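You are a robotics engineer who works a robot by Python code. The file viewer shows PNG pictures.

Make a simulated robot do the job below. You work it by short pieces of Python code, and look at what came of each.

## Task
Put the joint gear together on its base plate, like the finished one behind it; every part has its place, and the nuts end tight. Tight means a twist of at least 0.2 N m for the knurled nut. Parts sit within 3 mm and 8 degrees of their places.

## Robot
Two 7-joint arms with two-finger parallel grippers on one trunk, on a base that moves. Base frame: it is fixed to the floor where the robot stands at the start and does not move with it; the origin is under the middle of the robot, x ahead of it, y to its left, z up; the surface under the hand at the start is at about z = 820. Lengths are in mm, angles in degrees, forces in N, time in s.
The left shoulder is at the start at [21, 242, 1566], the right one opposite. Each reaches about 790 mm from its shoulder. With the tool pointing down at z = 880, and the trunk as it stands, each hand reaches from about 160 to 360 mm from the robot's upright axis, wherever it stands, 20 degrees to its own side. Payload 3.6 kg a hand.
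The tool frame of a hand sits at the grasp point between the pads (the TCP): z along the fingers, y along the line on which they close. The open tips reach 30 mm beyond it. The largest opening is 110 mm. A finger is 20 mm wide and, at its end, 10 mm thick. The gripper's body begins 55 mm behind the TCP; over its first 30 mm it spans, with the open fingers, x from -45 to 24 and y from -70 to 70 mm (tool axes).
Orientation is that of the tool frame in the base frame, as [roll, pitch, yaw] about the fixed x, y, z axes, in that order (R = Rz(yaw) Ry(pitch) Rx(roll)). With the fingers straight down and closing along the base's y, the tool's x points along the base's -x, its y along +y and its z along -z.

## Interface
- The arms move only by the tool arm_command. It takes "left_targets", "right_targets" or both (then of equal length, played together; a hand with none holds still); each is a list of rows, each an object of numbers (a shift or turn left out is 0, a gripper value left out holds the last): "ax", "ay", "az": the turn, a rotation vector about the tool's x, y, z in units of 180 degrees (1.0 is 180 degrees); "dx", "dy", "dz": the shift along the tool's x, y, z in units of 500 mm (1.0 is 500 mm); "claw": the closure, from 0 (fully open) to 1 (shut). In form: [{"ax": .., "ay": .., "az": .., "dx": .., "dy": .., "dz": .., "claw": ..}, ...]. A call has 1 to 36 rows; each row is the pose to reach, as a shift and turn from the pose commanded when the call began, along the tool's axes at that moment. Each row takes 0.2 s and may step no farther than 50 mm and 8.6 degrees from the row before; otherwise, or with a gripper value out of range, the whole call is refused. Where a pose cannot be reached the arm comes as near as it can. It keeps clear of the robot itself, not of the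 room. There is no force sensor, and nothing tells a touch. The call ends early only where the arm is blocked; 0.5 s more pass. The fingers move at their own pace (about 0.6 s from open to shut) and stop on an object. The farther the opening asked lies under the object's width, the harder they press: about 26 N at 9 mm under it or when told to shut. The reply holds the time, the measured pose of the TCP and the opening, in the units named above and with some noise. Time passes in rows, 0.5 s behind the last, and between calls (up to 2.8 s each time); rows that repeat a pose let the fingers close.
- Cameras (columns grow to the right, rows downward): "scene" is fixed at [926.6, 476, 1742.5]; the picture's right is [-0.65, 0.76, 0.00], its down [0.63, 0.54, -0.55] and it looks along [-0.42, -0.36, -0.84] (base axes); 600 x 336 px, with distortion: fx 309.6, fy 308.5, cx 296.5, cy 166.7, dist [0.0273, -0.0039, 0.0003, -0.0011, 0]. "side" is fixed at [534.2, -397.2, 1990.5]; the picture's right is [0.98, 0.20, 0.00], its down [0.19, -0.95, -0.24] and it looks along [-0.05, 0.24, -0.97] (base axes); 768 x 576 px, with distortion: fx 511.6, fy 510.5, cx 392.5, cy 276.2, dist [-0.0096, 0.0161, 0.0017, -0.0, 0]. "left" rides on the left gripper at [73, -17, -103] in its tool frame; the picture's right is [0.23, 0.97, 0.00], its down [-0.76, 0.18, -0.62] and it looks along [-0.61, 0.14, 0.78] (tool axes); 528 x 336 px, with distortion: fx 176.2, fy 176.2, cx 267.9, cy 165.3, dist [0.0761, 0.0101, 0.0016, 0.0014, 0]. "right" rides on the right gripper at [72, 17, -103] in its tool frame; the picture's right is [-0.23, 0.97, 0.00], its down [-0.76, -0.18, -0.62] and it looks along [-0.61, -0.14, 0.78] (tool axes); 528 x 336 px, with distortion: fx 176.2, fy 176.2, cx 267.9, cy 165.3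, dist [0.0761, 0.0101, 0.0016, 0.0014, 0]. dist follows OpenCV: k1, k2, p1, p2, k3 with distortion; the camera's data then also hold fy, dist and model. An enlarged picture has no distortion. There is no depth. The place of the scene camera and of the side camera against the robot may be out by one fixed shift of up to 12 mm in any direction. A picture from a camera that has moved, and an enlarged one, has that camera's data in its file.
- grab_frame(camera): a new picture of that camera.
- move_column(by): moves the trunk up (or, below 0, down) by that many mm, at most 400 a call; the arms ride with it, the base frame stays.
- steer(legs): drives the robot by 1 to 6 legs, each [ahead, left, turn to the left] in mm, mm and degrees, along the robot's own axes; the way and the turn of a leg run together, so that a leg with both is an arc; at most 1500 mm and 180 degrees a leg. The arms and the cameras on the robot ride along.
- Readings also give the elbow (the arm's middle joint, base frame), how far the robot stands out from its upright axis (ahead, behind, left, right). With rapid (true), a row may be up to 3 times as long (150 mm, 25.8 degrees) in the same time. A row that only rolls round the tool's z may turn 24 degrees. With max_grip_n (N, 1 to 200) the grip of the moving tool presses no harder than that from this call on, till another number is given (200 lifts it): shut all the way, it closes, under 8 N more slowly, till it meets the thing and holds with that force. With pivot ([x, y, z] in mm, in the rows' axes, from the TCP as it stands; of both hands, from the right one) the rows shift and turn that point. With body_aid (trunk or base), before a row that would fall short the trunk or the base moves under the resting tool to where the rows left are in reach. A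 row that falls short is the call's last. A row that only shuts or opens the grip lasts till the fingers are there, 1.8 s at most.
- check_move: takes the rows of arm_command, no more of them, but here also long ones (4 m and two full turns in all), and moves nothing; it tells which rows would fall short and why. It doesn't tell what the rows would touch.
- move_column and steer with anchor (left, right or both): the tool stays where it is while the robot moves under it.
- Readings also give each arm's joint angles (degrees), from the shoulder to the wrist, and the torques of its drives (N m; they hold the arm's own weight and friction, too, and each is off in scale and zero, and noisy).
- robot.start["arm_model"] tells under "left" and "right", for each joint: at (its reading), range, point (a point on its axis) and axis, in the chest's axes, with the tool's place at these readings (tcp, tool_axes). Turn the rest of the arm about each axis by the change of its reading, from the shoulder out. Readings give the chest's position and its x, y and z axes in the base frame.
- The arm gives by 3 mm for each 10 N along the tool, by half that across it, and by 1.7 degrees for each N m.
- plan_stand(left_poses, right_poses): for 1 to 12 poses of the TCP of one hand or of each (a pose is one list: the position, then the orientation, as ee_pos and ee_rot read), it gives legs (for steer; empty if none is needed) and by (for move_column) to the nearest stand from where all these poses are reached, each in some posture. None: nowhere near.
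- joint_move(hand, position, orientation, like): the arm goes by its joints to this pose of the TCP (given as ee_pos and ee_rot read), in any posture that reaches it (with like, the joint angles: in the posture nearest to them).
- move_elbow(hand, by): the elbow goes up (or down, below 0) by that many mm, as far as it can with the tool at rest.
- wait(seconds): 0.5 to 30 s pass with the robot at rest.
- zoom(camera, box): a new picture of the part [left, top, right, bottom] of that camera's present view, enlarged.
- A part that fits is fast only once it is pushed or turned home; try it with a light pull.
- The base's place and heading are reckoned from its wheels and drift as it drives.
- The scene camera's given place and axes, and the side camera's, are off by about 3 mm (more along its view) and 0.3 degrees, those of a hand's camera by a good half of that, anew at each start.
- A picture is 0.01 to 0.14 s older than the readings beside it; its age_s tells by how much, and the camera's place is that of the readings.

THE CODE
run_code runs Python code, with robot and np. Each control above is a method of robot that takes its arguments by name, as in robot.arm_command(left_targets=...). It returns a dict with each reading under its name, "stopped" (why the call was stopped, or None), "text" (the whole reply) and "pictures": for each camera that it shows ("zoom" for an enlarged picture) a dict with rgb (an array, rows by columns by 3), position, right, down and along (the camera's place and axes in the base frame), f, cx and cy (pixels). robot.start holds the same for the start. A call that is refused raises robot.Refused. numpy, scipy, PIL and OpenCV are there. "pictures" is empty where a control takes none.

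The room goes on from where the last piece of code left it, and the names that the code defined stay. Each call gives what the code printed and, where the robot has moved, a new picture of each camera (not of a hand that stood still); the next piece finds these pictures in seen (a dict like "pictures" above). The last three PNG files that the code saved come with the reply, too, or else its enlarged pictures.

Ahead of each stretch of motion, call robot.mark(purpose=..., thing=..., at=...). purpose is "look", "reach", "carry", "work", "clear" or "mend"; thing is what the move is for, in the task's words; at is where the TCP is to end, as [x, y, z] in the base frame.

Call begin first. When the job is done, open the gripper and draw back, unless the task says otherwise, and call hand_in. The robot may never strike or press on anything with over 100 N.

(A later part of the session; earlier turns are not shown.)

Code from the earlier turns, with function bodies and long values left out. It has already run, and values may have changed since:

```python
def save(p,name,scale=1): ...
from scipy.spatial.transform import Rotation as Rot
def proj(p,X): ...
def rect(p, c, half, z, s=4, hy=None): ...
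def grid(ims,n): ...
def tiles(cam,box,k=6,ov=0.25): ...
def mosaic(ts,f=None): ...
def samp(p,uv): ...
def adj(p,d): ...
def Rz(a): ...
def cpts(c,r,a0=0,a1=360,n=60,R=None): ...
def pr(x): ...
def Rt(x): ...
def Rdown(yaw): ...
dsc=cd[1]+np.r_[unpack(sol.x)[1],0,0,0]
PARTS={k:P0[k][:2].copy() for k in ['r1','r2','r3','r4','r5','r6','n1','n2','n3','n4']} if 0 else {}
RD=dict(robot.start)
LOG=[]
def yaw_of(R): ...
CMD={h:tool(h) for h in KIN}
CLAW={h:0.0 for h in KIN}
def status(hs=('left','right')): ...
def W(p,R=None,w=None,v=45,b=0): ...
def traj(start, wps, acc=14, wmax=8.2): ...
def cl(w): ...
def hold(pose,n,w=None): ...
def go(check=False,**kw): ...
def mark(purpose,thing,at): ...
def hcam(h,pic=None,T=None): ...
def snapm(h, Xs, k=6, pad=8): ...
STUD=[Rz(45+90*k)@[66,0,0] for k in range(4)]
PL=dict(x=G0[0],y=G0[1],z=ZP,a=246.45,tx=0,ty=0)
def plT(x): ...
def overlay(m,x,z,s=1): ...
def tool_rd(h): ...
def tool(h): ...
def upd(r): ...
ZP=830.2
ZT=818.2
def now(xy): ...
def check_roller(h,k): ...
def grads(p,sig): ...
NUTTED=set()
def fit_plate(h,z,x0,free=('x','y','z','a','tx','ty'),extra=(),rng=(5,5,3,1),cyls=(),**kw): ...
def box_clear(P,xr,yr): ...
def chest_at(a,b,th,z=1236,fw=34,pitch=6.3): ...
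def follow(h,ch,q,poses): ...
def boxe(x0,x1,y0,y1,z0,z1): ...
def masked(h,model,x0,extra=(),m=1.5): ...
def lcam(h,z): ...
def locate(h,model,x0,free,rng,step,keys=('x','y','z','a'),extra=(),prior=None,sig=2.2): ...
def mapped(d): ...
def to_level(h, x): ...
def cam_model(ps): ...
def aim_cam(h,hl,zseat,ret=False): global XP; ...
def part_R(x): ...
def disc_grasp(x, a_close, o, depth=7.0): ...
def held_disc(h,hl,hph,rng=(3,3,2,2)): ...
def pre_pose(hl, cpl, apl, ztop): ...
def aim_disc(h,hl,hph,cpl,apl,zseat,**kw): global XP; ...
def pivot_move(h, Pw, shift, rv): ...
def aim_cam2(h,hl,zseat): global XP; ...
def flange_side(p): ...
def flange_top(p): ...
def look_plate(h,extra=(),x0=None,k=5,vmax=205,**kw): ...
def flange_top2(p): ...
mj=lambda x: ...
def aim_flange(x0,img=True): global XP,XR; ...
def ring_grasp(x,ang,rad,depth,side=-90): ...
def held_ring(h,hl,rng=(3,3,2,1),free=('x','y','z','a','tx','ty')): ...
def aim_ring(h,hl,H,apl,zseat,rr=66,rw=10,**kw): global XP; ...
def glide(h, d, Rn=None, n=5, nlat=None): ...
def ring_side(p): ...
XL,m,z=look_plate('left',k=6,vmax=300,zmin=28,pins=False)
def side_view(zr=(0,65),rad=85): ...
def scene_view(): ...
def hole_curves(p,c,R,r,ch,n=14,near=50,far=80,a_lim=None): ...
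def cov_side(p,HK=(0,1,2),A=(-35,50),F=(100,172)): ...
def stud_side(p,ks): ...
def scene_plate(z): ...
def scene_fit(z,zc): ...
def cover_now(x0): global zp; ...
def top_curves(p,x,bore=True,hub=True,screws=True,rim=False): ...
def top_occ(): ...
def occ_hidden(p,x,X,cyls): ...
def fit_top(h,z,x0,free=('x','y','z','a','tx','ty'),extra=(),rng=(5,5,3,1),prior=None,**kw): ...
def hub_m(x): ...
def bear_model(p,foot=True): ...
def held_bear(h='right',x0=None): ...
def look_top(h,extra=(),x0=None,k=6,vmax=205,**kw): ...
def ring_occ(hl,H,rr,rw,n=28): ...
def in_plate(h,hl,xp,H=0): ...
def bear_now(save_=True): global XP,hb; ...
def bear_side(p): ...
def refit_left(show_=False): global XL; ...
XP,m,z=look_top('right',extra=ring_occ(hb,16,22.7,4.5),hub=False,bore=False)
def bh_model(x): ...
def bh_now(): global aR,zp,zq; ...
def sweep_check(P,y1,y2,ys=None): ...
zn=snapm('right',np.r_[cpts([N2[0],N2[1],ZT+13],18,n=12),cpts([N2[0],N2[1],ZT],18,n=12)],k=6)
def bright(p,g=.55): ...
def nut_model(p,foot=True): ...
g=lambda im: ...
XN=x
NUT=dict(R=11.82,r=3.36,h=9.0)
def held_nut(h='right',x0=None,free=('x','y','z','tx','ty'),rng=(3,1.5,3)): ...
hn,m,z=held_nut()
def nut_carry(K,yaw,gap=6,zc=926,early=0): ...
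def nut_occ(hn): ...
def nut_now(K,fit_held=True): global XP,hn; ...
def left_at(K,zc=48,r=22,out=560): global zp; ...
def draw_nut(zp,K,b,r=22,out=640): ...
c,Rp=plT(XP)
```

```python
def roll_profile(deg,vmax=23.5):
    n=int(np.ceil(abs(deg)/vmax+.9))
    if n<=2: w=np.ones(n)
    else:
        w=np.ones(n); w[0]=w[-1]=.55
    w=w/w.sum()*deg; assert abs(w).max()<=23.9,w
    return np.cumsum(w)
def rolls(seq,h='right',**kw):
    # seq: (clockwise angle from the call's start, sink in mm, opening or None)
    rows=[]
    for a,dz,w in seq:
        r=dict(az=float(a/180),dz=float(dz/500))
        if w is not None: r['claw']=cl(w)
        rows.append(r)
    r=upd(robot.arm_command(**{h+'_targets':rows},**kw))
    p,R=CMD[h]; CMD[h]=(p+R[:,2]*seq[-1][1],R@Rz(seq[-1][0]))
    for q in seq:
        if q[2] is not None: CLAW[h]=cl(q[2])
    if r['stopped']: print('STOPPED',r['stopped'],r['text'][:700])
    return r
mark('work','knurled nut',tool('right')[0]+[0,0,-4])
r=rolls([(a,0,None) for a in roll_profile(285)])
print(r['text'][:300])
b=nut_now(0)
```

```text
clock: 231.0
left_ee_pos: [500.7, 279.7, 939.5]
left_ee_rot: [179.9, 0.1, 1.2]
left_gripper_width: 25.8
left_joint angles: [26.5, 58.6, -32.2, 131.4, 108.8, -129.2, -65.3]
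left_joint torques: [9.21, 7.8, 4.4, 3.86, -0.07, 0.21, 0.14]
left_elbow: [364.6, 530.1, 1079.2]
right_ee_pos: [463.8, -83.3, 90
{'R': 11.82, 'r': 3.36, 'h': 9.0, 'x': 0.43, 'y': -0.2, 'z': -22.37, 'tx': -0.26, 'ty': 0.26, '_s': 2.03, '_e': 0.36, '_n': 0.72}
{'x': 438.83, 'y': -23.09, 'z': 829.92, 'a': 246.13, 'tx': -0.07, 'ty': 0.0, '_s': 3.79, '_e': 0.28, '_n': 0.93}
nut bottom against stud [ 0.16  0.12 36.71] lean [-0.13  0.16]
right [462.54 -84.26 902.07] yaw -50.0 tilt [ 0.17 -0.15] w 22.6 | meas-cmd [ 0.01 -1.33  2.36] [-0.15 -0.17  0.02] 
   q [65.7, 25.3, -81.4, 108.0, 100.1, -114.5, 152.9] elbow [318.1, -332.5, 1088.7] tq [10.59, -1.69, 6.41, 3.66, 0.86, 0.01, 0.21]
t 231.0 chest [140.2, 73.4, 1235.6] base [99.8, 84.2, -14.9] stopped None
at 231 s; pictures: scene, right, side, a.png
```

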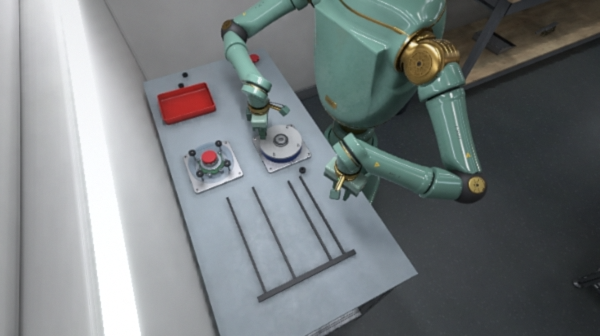

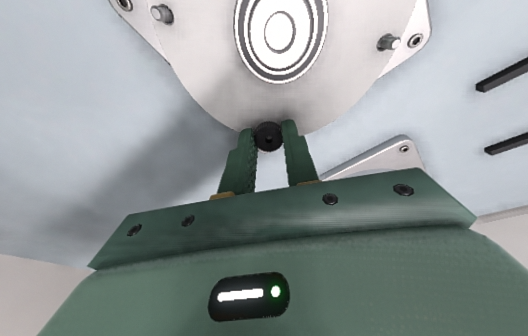

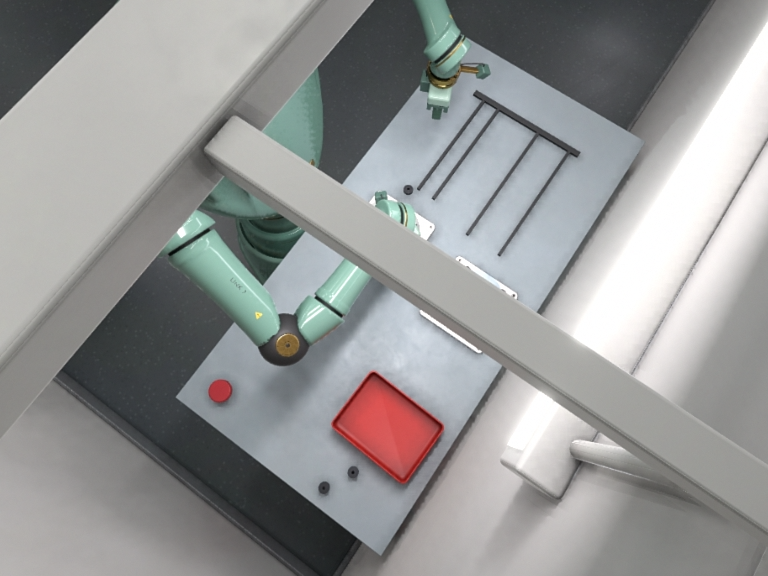

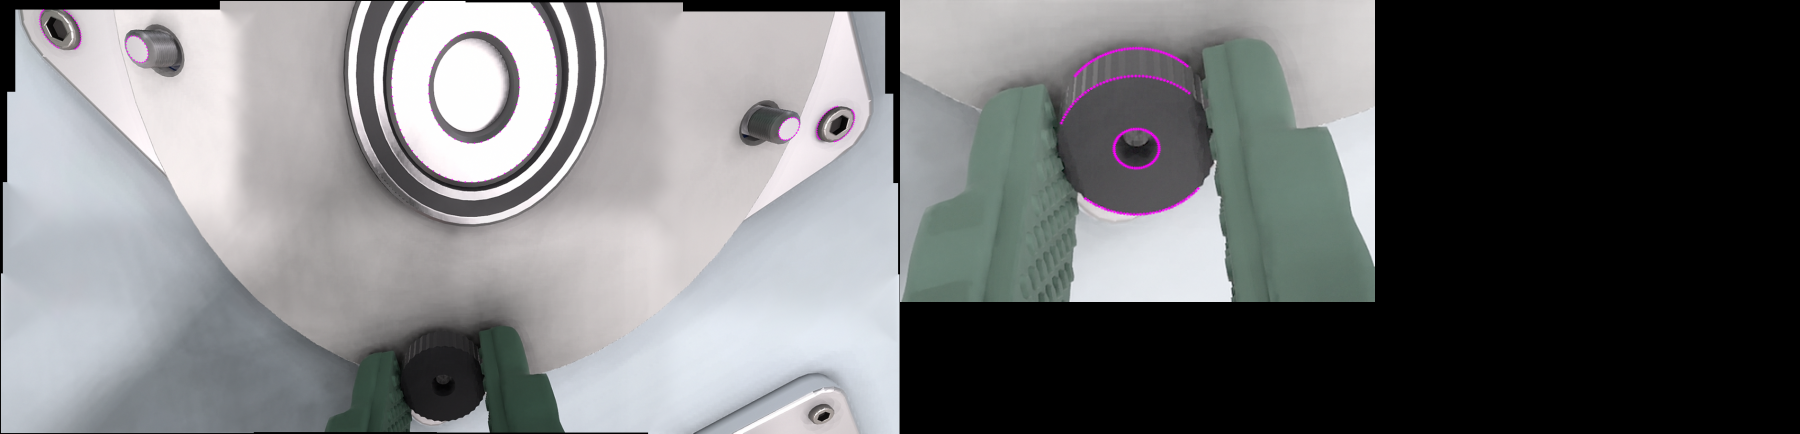

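```python
mark('work','knurled nut',tool('right')[0])
r=rolls([(0,0,33)]+[(a,0,None) for a in roll_profile(-310)])
hn2,mh,zh=held_nut(x0=hn,rng=(3,3,2))
hn=hn2
b=nut_now(0,fit_held=False)
```

```text
{'R': 11.82, 'r': 3.36, 'h': 9.0, 'x': -0.26, 'y': -0.02, 'z': -19.94, 'tx': -0.11, 'ty': 0.3, '_s': 2.33, '_e': 0.49, '_n': 0.93}
{'x': 438.31, 'y': -21.94, 'z': 830.58, 'a': 246.09, 'tx': 0.05, 'ty': -0.09, '_s': 3.45, '_e': 0.22, '_n': 0.94}
nut bottom against stud [ 0.06 -0.09 36.91] lean [0.09 0.28]
right [461.92 -83.87 900.41] yaw -99.9 tilt [-0.08 -0.06] w 32.8 | meas-cmd [-0.61 -0.94  0.71] [-0.06  0.08  0.12] 
   q [47.2, 19.3, -59.9, 107.5, 101.2, -140.0, -152.7] elbow [278.5, -291.9, 1015.1] tq [12.24, -2.65, 6.3, 4.97, 0.19, 0.02, 0.2]
t 235.0 chest [139.0, 74.8, 1237.0] base [99.8, 84.3, -14.9] stopped None
at 235 s; pictures: scene, right, side, a.png
```

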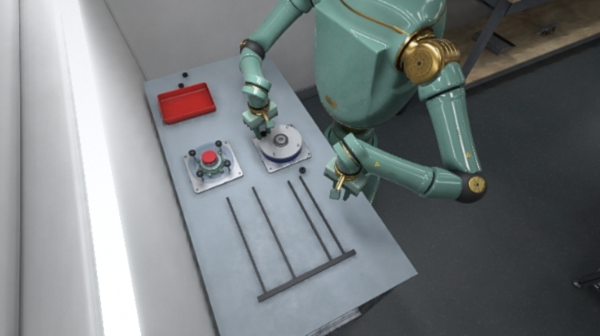

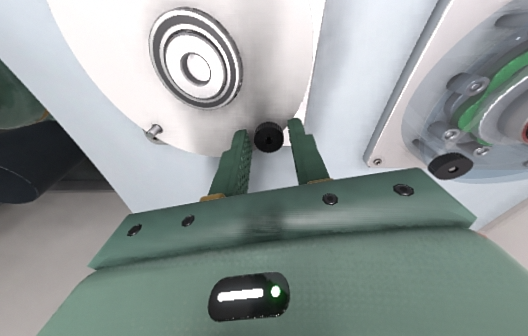

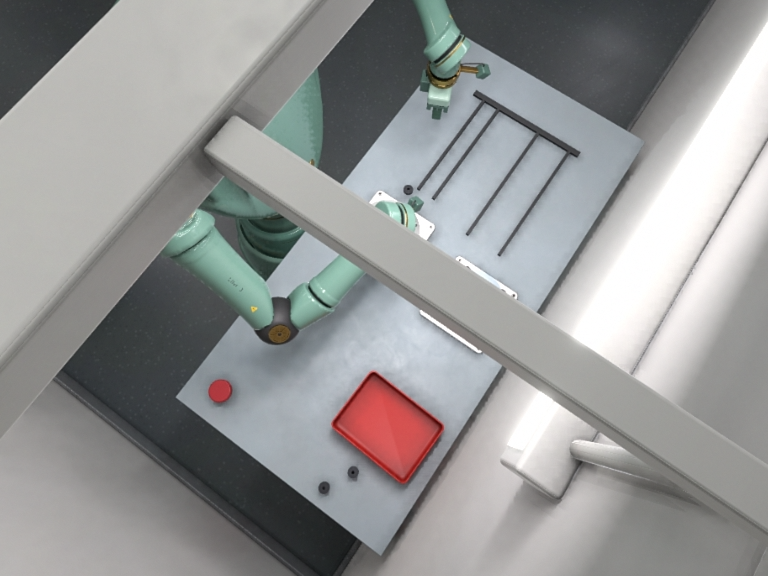

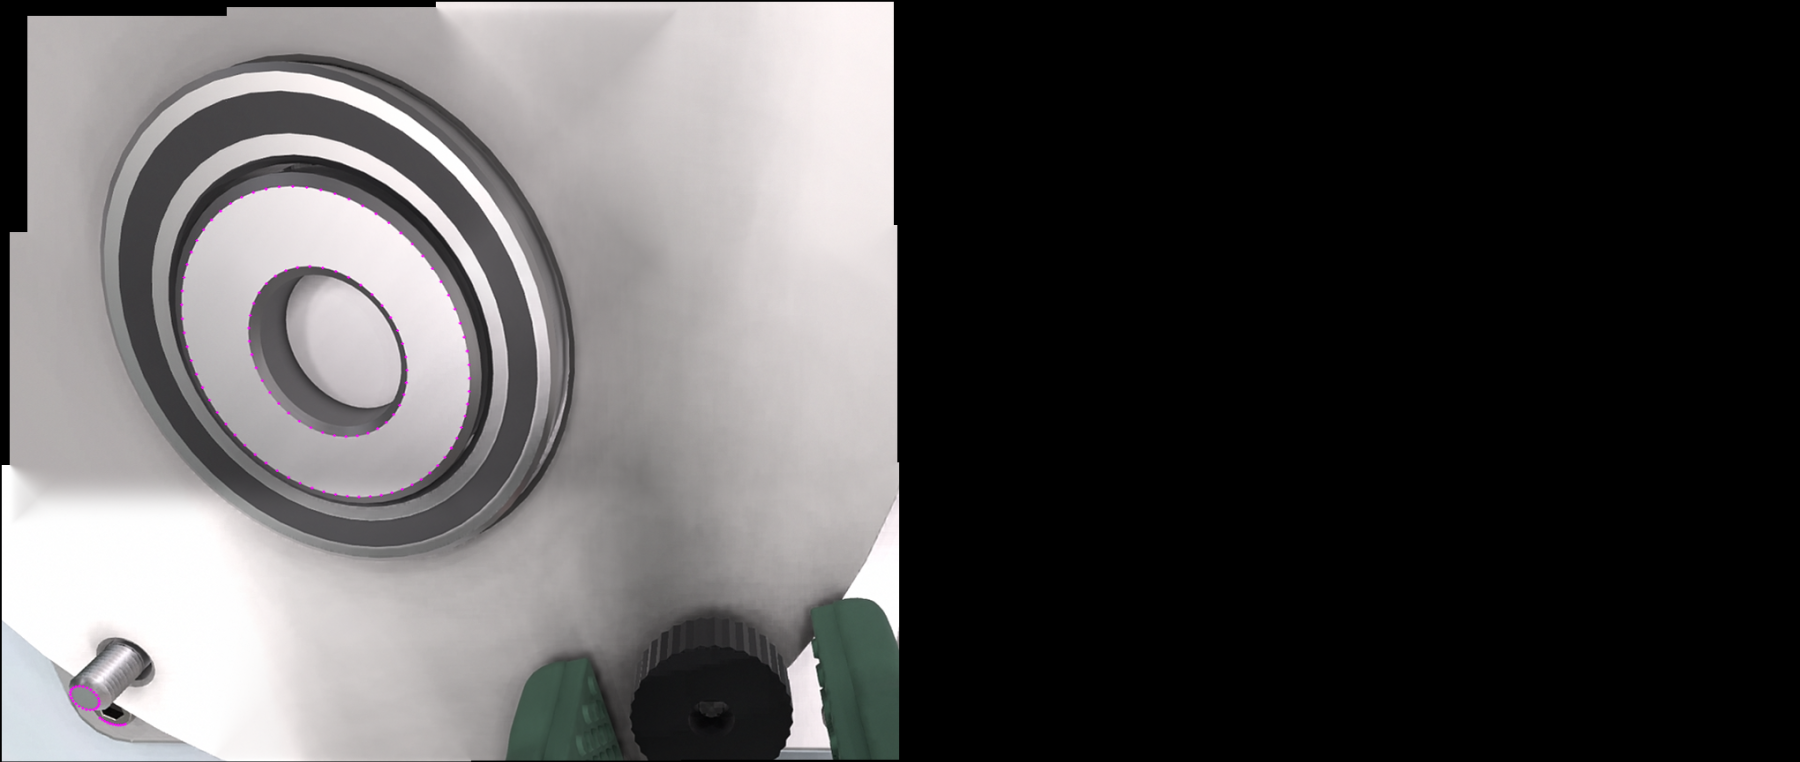

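```python
def nut_brief(K):
    global hn,XP
    import io,contextlib
    with contextlib.redirect_stdout(io.StringIO()):
        hn,mh,zh=held_nut(x0=hn,rng=(1.5,1.5,2.5))
        XP,m,z=look_top('right',extra=nut_occ(hn),hub=True,bore=False)
    b,l=in_plate('right',hn,XP,13); b=b-STUD[K]
    print('nut bottom',b.round(2),'lean',l.round(1),'in hand',np.round([hn['x'],hn['y'],hn['z']],2),'fit',round(XP['_e'],2),'w',RD['right_gripper_width'],'j7',RD['right_joint angles'][6],'tq',RD['right_joint torques'],'t',RD['clock'])
    save(grid([overlay(m,XP,z,700/max(z['rgb'].shape[:2])),zh['rgb']],2),'a.png'); return b,zh
mark('work','knurled nut',tool('right')[0]+[0,0,-1])
r=rolls([(0,0,0)]+[(a,0,None) for a in roll_profile(310)])
b,zh=nut_brief(0)
```

```text
nut bottom [-0.   -0.13 36.4 ] lean [-0.1  0.1] in hand [  0.07  -0.17 -20.21] fit 0.27 w 22.1 j7 152.9 tq [12.57, -2.25, 7.23, 4.03, 0.89, 0.08, 0.21] t 239.1
at 239 s; pictures: scene, right, side, a.png
```

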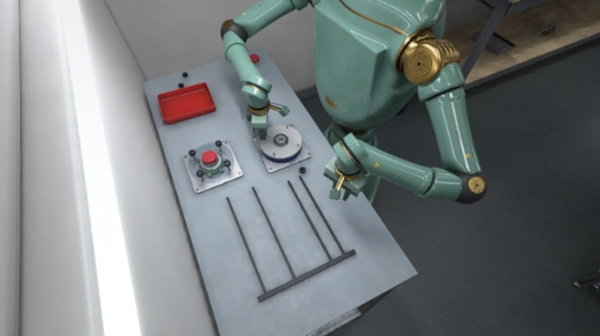

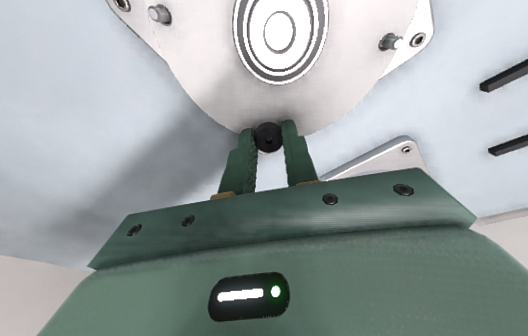

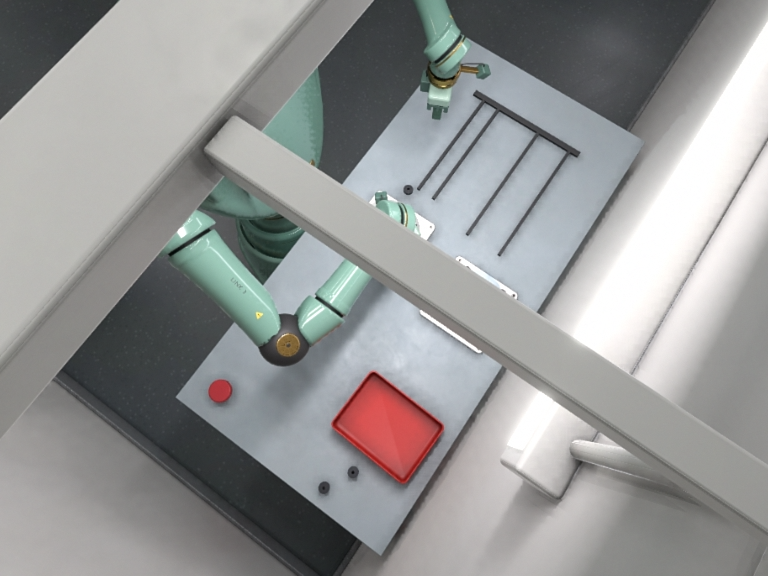

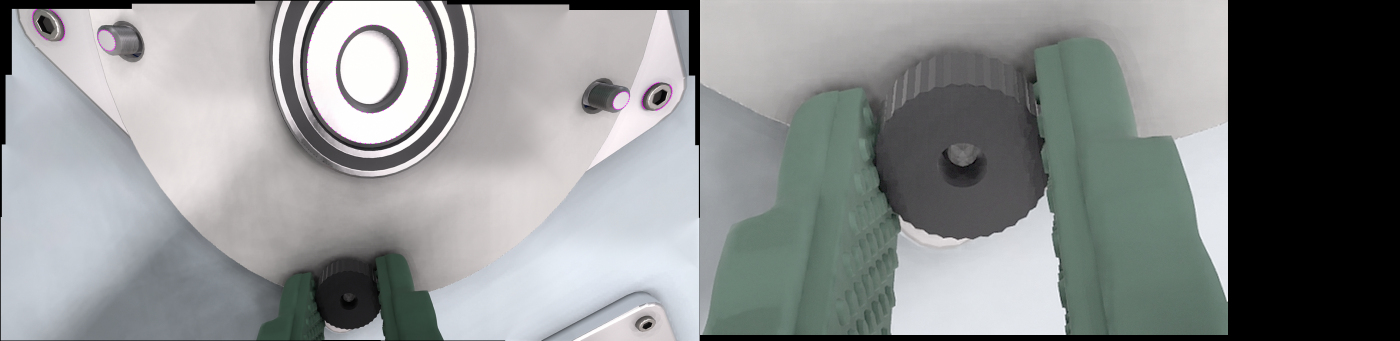

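```python
def nut_z(K):
    # height of the nut's foot, from the line of sight to its top and the stud's axis
    p,R=tool('right'); c,Rp=plT(XP); C=Rp.T@(hcam('right')['position']-c); top,_=in_plate('right',hn,XP,0); d=top-C
    t=np.dot(STUD[K][:2]-C[:2],d[:2])/np.dot(d[:2],d[:2]); return float(C[2]+t*d[2]-13)
def stroke(deg=310,back=None):
    back=deg if back is None else back
    seq=[(0,0,33)]+[(a,0,None) for a in roll_profile(-back)]+[(-back,0,0)]+[(a-back,0,None) for a in roll_profile(deg)]
    return rolls(seq)
print(nut_z(0))
for i in range(2):
    stroke(); b,zh=nut_brief(0); print('  z',round(nut_z(0),2))
```

```text
36.238570062279024
nut bottom [ 0.13  0.1  35.16] lean [0.1 0. ] in hand [ -0.01  -0.22 -21.23] fit 0.29 w 23.0 j7 152.3 tq [13.05, -2.39, 7.52, 4.27, 0.75, 0.01, 0.16] t 246.7
  z 35.46
nut bottom [ 0.25  0.26 33.9 ] lean [-0.2 -0. ] in hand [  0.18  -0.24 -21.97] fit 0.27 w 22.6 j7 152.7 tq [13.51, -1.98, 8.1, 4.39, 0.87, 0.07, 0.16] t 254.3
  z 34.45
at 254 s; pictures: scene, side, a.png
```

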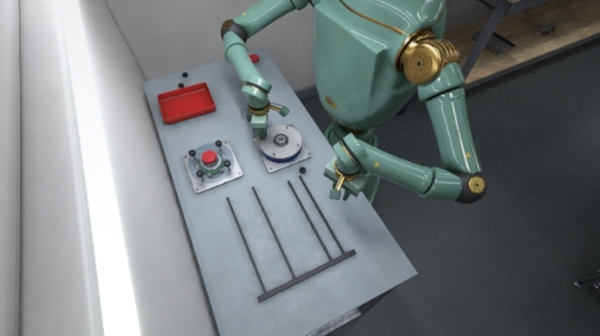

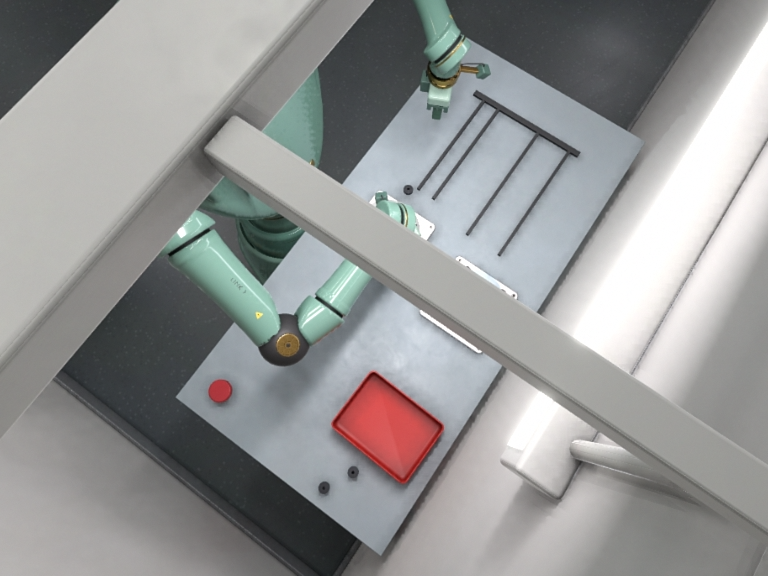

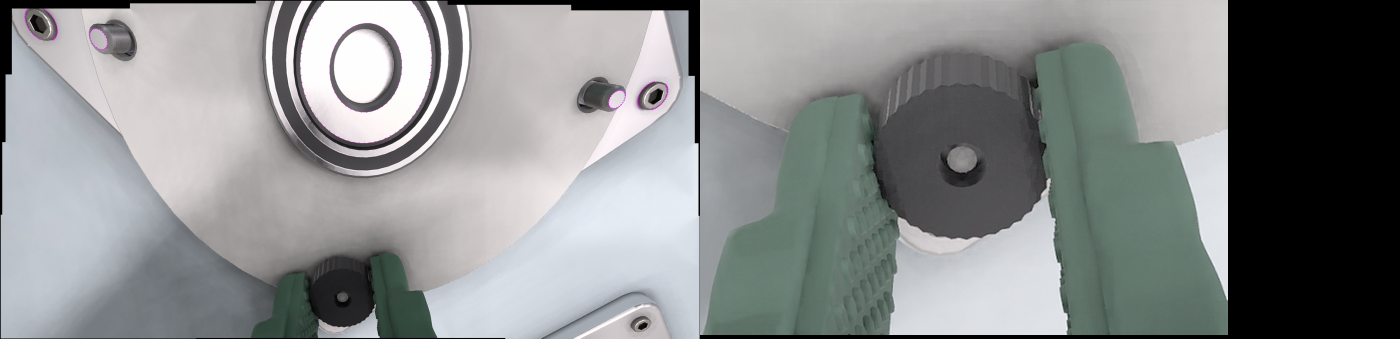

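```python
stroke(190,back=310); tot=285+930+190
print(tot,RD['right_joint torques'],RD['right_joint angles'][6],RD['right_gripper_width'])
b,zh=nut_brief(0); print(nut_z(0))
```

```text
1405 [12.61, -0.56, 7.53, 4.02, 0.19, -0.55, 0.21] 33.9 22.7
nut bottom [-0.16  0.01 33.57] lean [0.  0.2] in hand [  0.43  -0.23 -23.02] fit 0.16 w 22.7 j7 33.9 tq [12.61, -0.56, 7.53, 4.02, 0.19, -0.55, 0.21] t 260.8
33.84991271379761
at 261 s; pictures: scene, right, side, a.png
```

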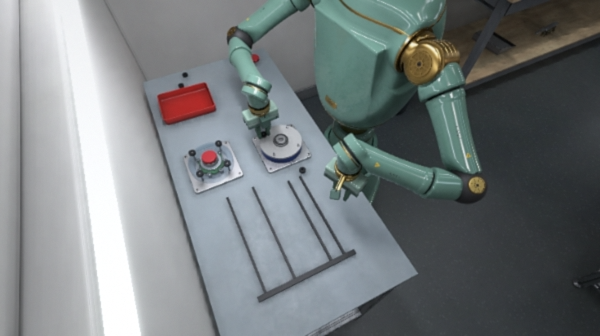

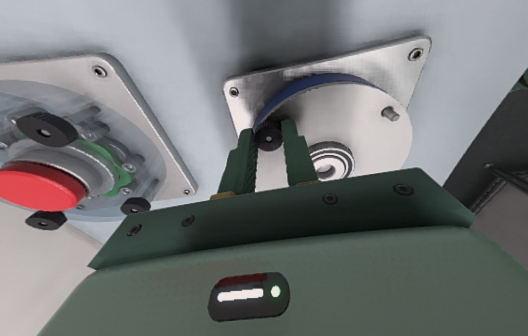

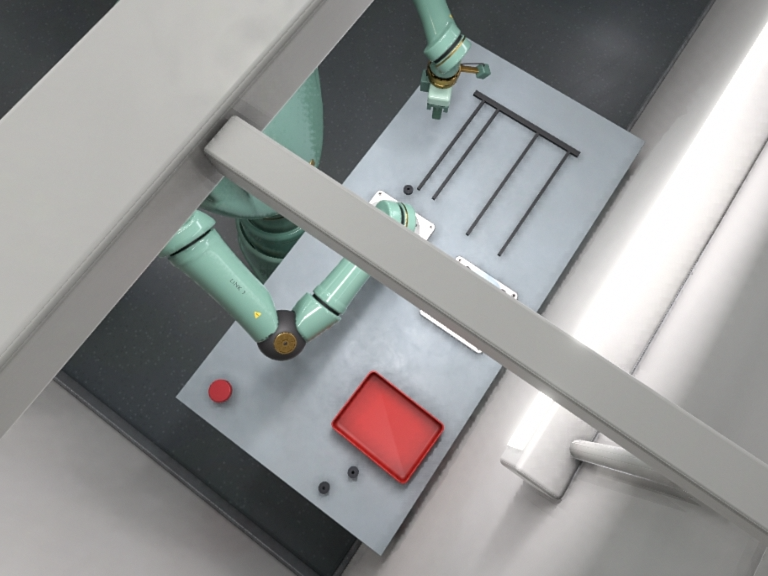

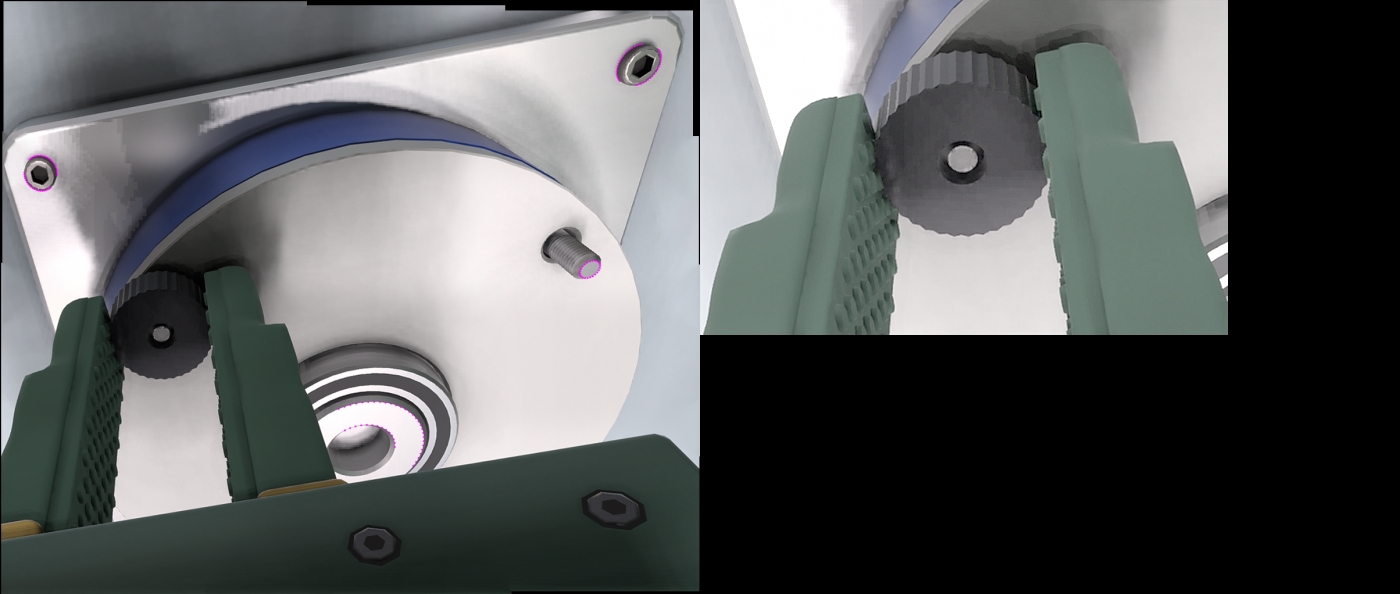

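```python
def tq7(n=4):
    return RD['right_joint torques'][6]
def yaw_err():
    p,R=tool_rd('right'); return np.degrees(Rot.from_matrix(R@CMD['right'][1].T).as_rotvec())[2]
for i in range(3):
    rolls([(a,0,None) for a in (20,38)]); tot+=38
    print(tot,'tq',RD['right_joint torques'],'j7',RD['right_joint angles'][6],'w',RD['right_gripper_width'],'lag',round(yaw_err(),2))
    if abs(tq7()-.18)>.15: break
b,zh=nut_brief(0); print(nut_z(0))
```

```text
1443 tq [12.83, -1.57, 8.19, 4.01, 0.23, -0.17, 0.24] j7 71.2 w 22.4 lag 0.1
1481 tq [14.03, -1.75, 8.28, 3.56, 0.12, -0.15, 0.36] j7 108.8 w 22.5 lag 0.1
nut bottom [-0.09  0.2  33.45] lean [0.1 0.2] in hand [  1.49  -0.2  -22.99] fit 0.16 w 22.5 j7 108.8 tq [14.03, -1.75, 8.28, 3.56, 0.12, -0.15, 0.36] t 262.4
33.887422965754254
at 262 s; pictures: scene, right, side, a.png
```

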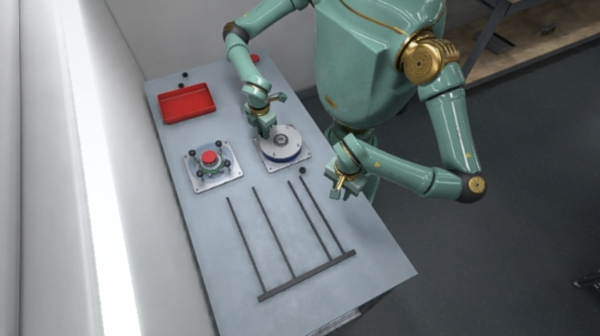

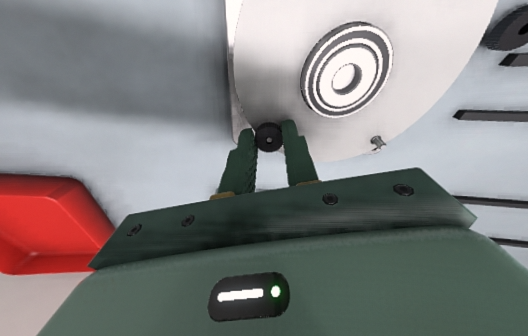

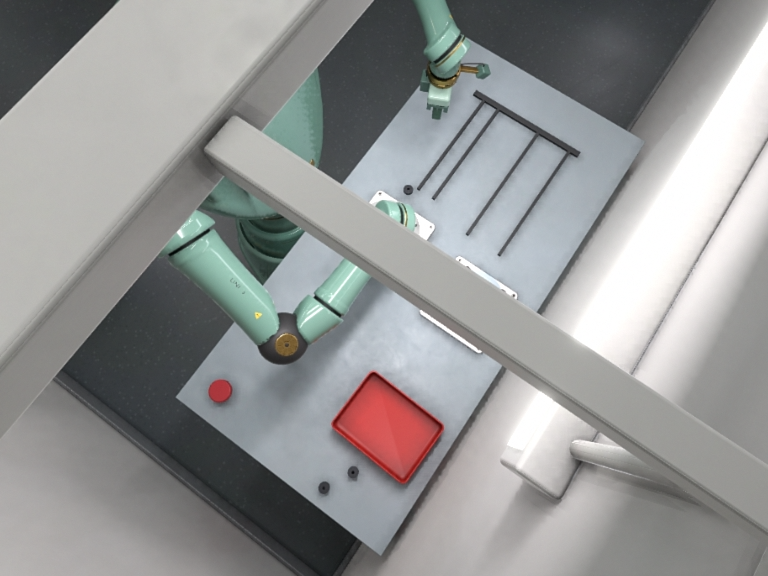

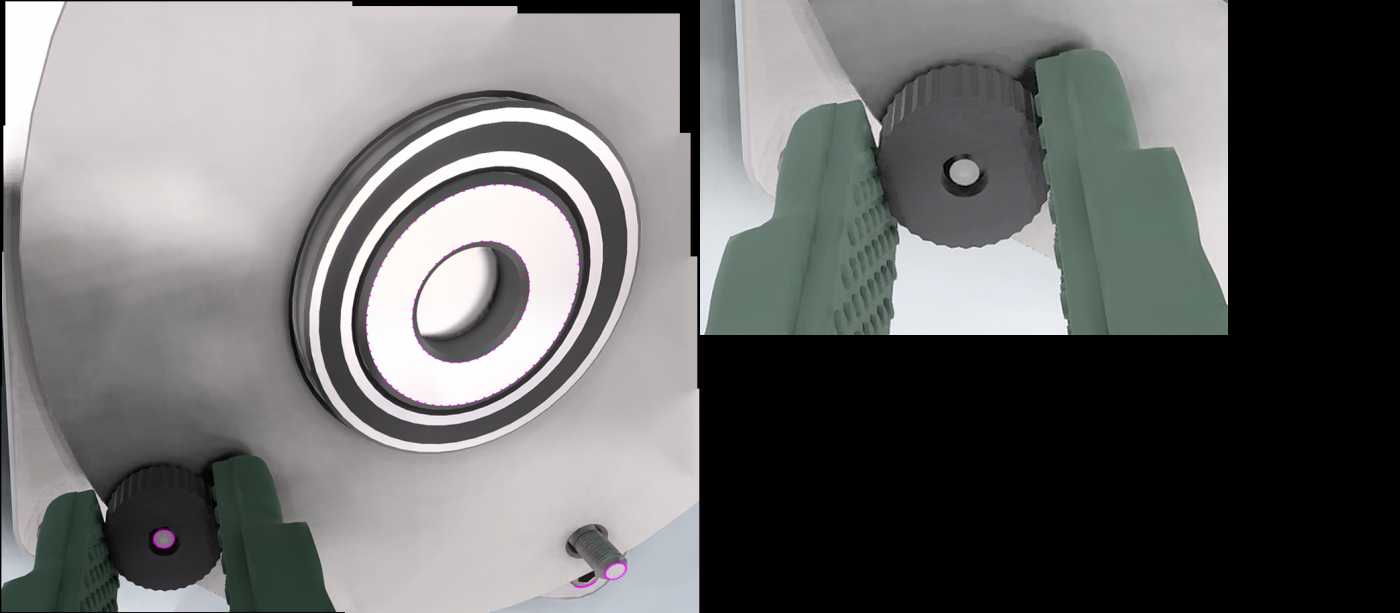

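```python
r=robot.grab_frame(camera='right'); print(r.keys()); print(r['text'][:400])
r=robot.zoom(camera='right',box=[220,110,308,166]); print(r.keys())
print([l['right_joint torques'][6] for l in LOG[-30:]])
def knurl(z,hn,Ns=range(24,50),plot=False):
    c=np.array([hn['x'],hn['y'],hn['z']]); R=Rt(hn)
    th=np.radians(np.r_[np.arange(-55,55,.5)]); e=np.stack([np.cos(th),np.sin(th),0*th],-1)@R.T
    I=np.mean([samp(z,proj(z,c+e*rr)).mean(-1) for rr in(11.65,11.8,11.95)],0)
    from scipy.ndimage import gaussian_filter1d as gf
    I=I-gf(I,16); w=np.hanning(len(I))
    F={N:(I*w*np.exp(-1j*N*th)).sum()/w.sum() for N in Ns}
    return F
F=knurl(zh,hn); print({N:round(abs(v),1) for N,v in F.items()})
save(zh['rgb'],'a.png',2)
```

```text
dict_keys(['stopped', 'text', 'taken', 'pictures'])
taken
dict_keys(['stopped', 'text', '6.01 times; it has an f, cx and cy of its own', 'pictures'])
[0.16, 0.21, 0.15, 0.18, 0.18, 0.18, 0.15, 0.2, 0.13, 0.21, 0.12, 0.15, 0.32, 0.2, 0.17, 0.22, 0.17, 0.17, 0.13, 0.17, 0.16, 0.15, 0.21, 0.2, 0.21, 0.16, 0.16, 0.21, 0.24, 0.36]
{24: np.float64(0.6), 25: np.float64(0.5), 26: np.float64(0.4), 27: np.float64(0.4), 28: np.float64(0.4), 29: np.float64(0.6), 30: np.float64(1.5), 31: np.float64(3.3), 32: np.float64(6.0), 33: np.float64(9.2), 34: np.float64(12.4), 35: np.float64(14.7), 36: np.float64(15.5), 37: np.float64(14.6), 38: np.float64(12.2), 39: np.float64(9.0), 40: np.float64(5.7), 41: np.float64(3.1), 42: np.float64(1.4), 43: np.float64(0.6), 44: np.float64(0.4), 45: np.float64(0.4), 46: np.float64(0.5), 47: np.float64(0.5), 48: np.float64(0.4), 49: np.float64(0.3)}
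at 262 s; pictures: a.png
```

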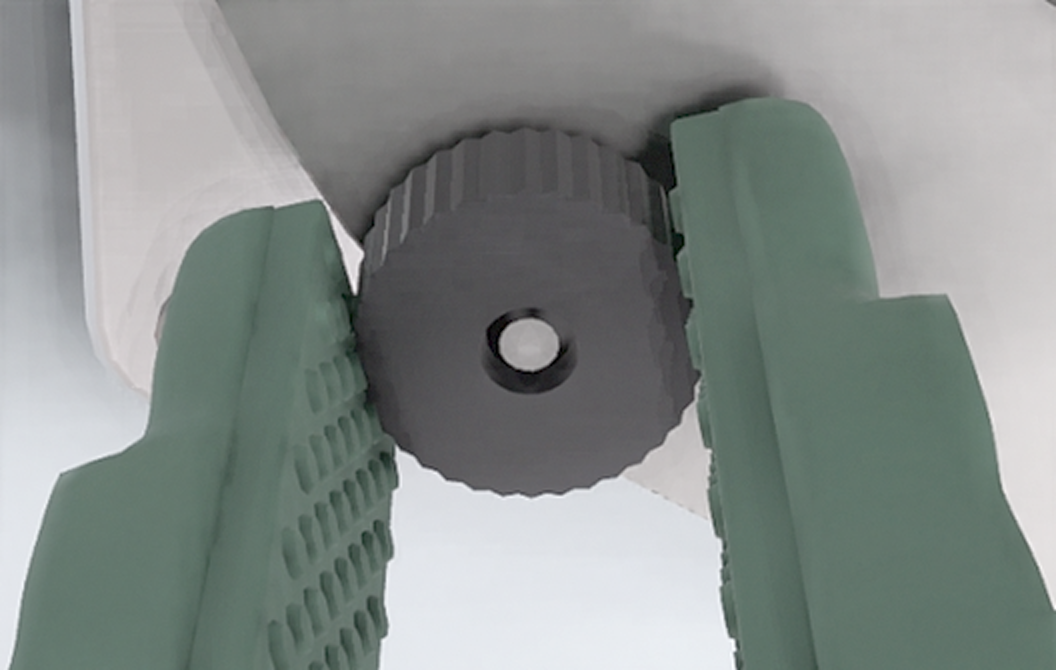

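```python
def phase(z,hn): F=knurl(z,hn,[36])[36]; return -np.degrees(np.angle(F))/36, abs(F)
ph0=phase(zh,hn); print(ph0)
rolls([(a,0,None) for a in (8,16,24)]); tot+=24
print(tot,'tq',RD['right_joint torques'],'j7',RD['right_joint angles'][6],'w',RD['right_gripper_width'],'lag',round(yaw_err(),2))
b,zh=nut_brief(0); ph1=phase(zh,hn); print(ph1,'phase change in hand (mod 10)',(ph1[0]-ph0[0])%10,nut_z(0))
```

```text
(np.float64(2.937790588718812), np.float64(15.518102618200688))
1505 tq [14.16, -0.53, 7.88, 3.36, 0.06, -0.25, 0.43] j7 132.2 w 22.7 lag 0.4
nut bottom [-0.1  -0.1  33.79] lean [0.2 0.2] in hand [  1.57  -0.11 -22.79] fit 0.14 w 22.7 j7 132.2 tq [14.16, -0.53, 7.88, 3.36, 0.06, -0.25, 0.43] t 263.4
(np.float64(-3.5003296030238866), np.float64(17.05757026083525)) phase change in hand (mod 10) 3.5618798082573013 33.670512815690486
at 263 s; pictures: scene, right, side, a.png
```

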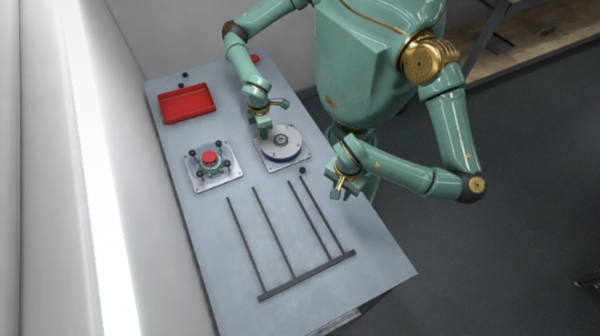

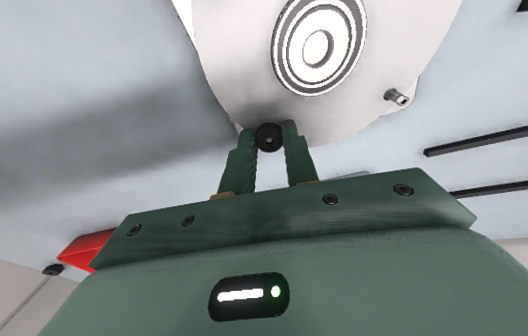

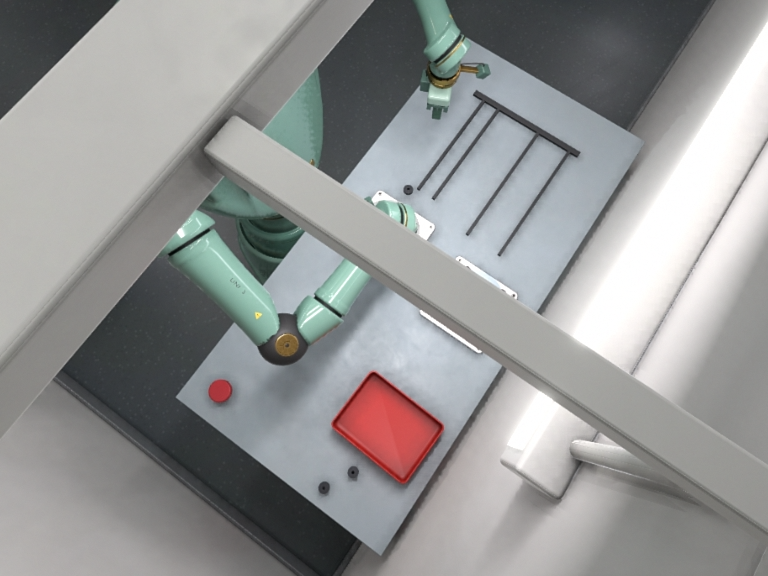

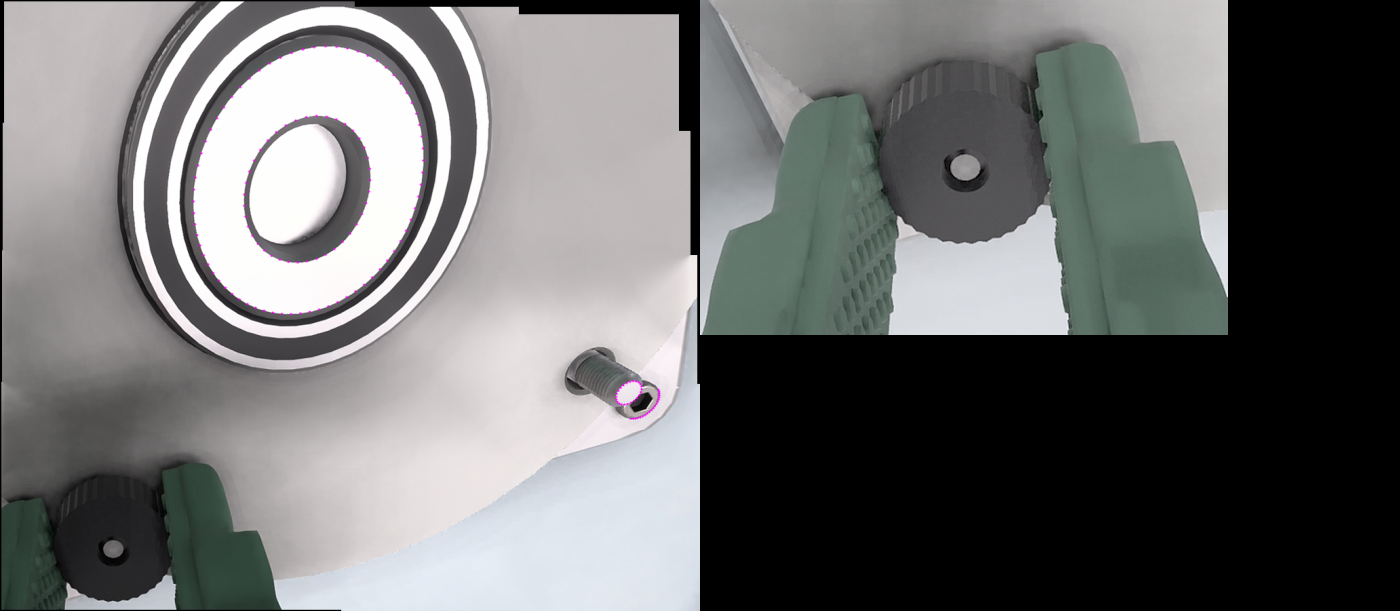

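```python
NUTTED.add(0)
N1=now(PARTS['n1']); c,Rp=plT(XL)
zl=snapm('left',cpts([N1[0],N1[1],ZT],55,n=12),k=6)
zsc=adj(mosaic(tiles('scene',[275,150,330,195])),dsc)
save(grid([rect(zl,N1,60,ZT+6,s=4),rect(zsc,PARTS['n1'],60,817.5+6,s=4)],2),'a.png'); print(N1,Rp.T@(np.r_[N1,ZP]-c), yaw_of(CMD['right'][1]))
```

```text
[465.89 104.  ] [-124.61  -24.46   -0.12] -29.99999999999984
at 263 s; pictures: a.png
```

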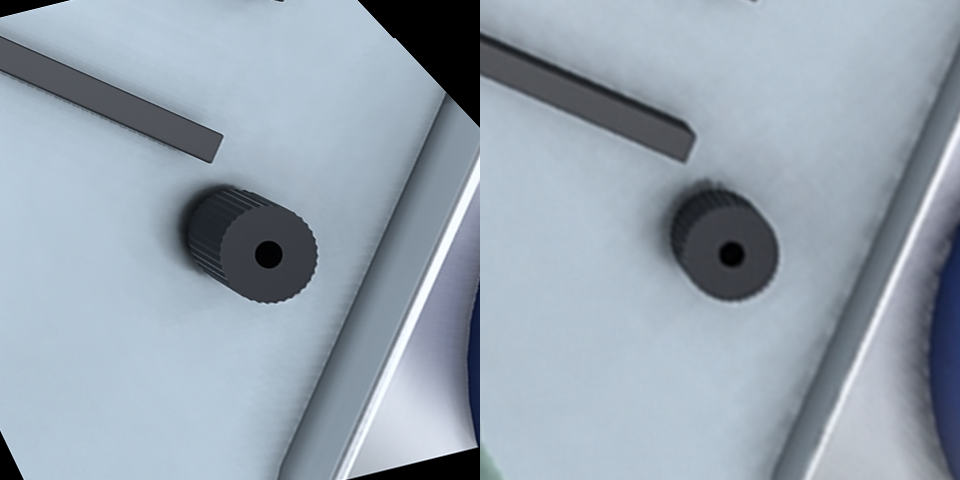

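```python
def rows_to(p0,R0,poses):
    out=[]; prev=np.zeros(3)
    for p,R,cl_ in poses:
        d=R0.T@(np.asarray(p)-p0)/500; a=Rot.from_matrix(R0.T@R).as_rotvec(); n=np.linalg.norm(a)
        if n>1e-6:
            alt=a*(1-2*np.pi/n)
            if np.linalg.norm(alt-prev)<np.linalg.norm(a-prev): a=alt
        prev=a; a=a/np.pi
        r=dict(dx=d[0],dy=d[1],dz=d[2],ax=a[0],ay=a[1],az=a[2])
        if cl_ is not None: r['claw']=cl_
        out.append({k:float(v) for k,v in r.items()})
    return out
def with_yaw(T,y0,y1,i0=0,i1=None):
    # lay a smooth turn from yaw y0 to y1 over the rows i0..i1 of a path
    i1=i1 or len(T); n=i1-i0; w=np.minimum(np.minimum(np.arange(n)+.7,n-np.arange(n)-.3),2.2); f=np.cumsum(w)/w.sum(); out=[]
    for i,q in enumerate(T):
        s=0 if i<i0 else 1 if i>=i1 else f[i-i0]; out.append((q[0],Rdown(y0+s*(y1-y0)),q[2]))
    print('rows',len(T),'max turn a row %.1f'%(abs(y1-y0)*w.max()/w.sum())); return out
p,R=CMD['right']; y0=yaw_of(R); c,Rp=plT(PL)
Pn=np.array([N1[0],N1[1],ZT+13+22.3])
T=traj(CMD['right'],[W([p[0],p[1],925],b=14),W([Pn[0],Pn[1],925],b=30),W(Pn+[0,0,24],v=25)],acc=9)
T=hold((p,R),1,w=37)+with_yaw(T,y0,180,0,len(T)-1)
for q in T: print((Rp.T@(q[0]-c)).round(0),round(yaw_of(q[1])))
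go(right=T,check=True)
```

```text
rows 11 max turn a row 25.7
[49. 47. 69.] -30
[49. 47. 73.] -22
[48. 47. 85.] -2
[33. 41. 94.] 24
[ 6. 29. 94.] 49
[-28.  15.  94.] 75
[-66.  -1.  94.] 101
[-98. -15.  94.] 126
[-119.  -24.   83.] 152
[-124.  -25.   64.] 172
[-124.  -25.   51.] 180
[-124.  -25.   47.] 180
12 rows: every row is in reach
at 263 s; pictures: scene, side
```

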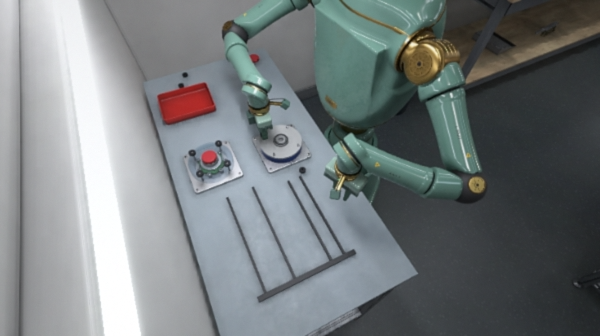

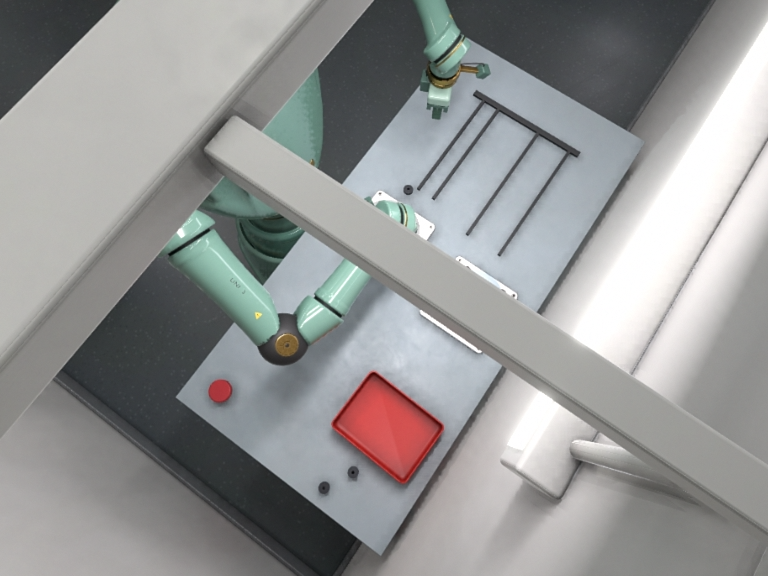

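```python
T=traj(CMD['right'],[W([p[0],p[1],930],b=14,v=25),W([Pn[0],Pn[1],930],b=30,v=24),W(Pn+[0,0,24],v=22)],acc=8)
T=hold((p,R),1,w=37)+with_yaw(T,y0,180,0,len(T)-1)
mark('reach','knurled nut',Pn); go(right=T,rapid=True); status(('right',))
def find_nut(xy):
    global XN,zn
    zn=bright(snapm('right',np.r_[cpts([xy[0],xy[1],ZT+13],20,n=12),cpts([xy[0],xy[1],ZT],20,n=12)],k=6))
    x0=dict(NUT,x=xy[0],y=xy[1],z=ZT+13,tx=0,ty=0)
    x,m=locate('right',nut_model(zn),x0,('x','y','z'),(7,7),(.4,.4),keys=('x','y')); pr(x); XN=x
    save(overlay(m,x,zn,1.3),'a.png'); print('to go',np.array([x['x'],x['y'],x['z']+22.3])-tool('right')[0]); return x
x=find_nut(N1)
```

```text
rows 14 max turn a row 18.8
right [466.51 104.15 879.19] yaw 179.9 tilt [-0.17  0.21] w 36.6 | meas-cmd [0.62 0.15 0.99] [ 0.21  0.17 -0.06] 
   q [49.9, -9.1, -72.2, 83.8, 87.7, -130.6, -68.4] elbow [327.3, -145.7, 1022.1] tq [11.38, -7.47, 5.72, 5.56, 0.25, -0.17, 0.19]
t 267.1 chest [138.9, 73.8, 1236.0] base [99.8, 84.3, -14.9] stopped None
{'R': 11.82, 'r': 3.36, 'h': 9.0, 'x': 464.82, 'y': 103.12, 'z': 831.58, 'tx': 0.0, 'ty': 0.0, '_s': 2.01, '_e': 0.34, '_n': 0.95}
to go [ -1.69  -1.03 -25.3 ]
at 267 s; pictures: scene, right, side, a.png
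```

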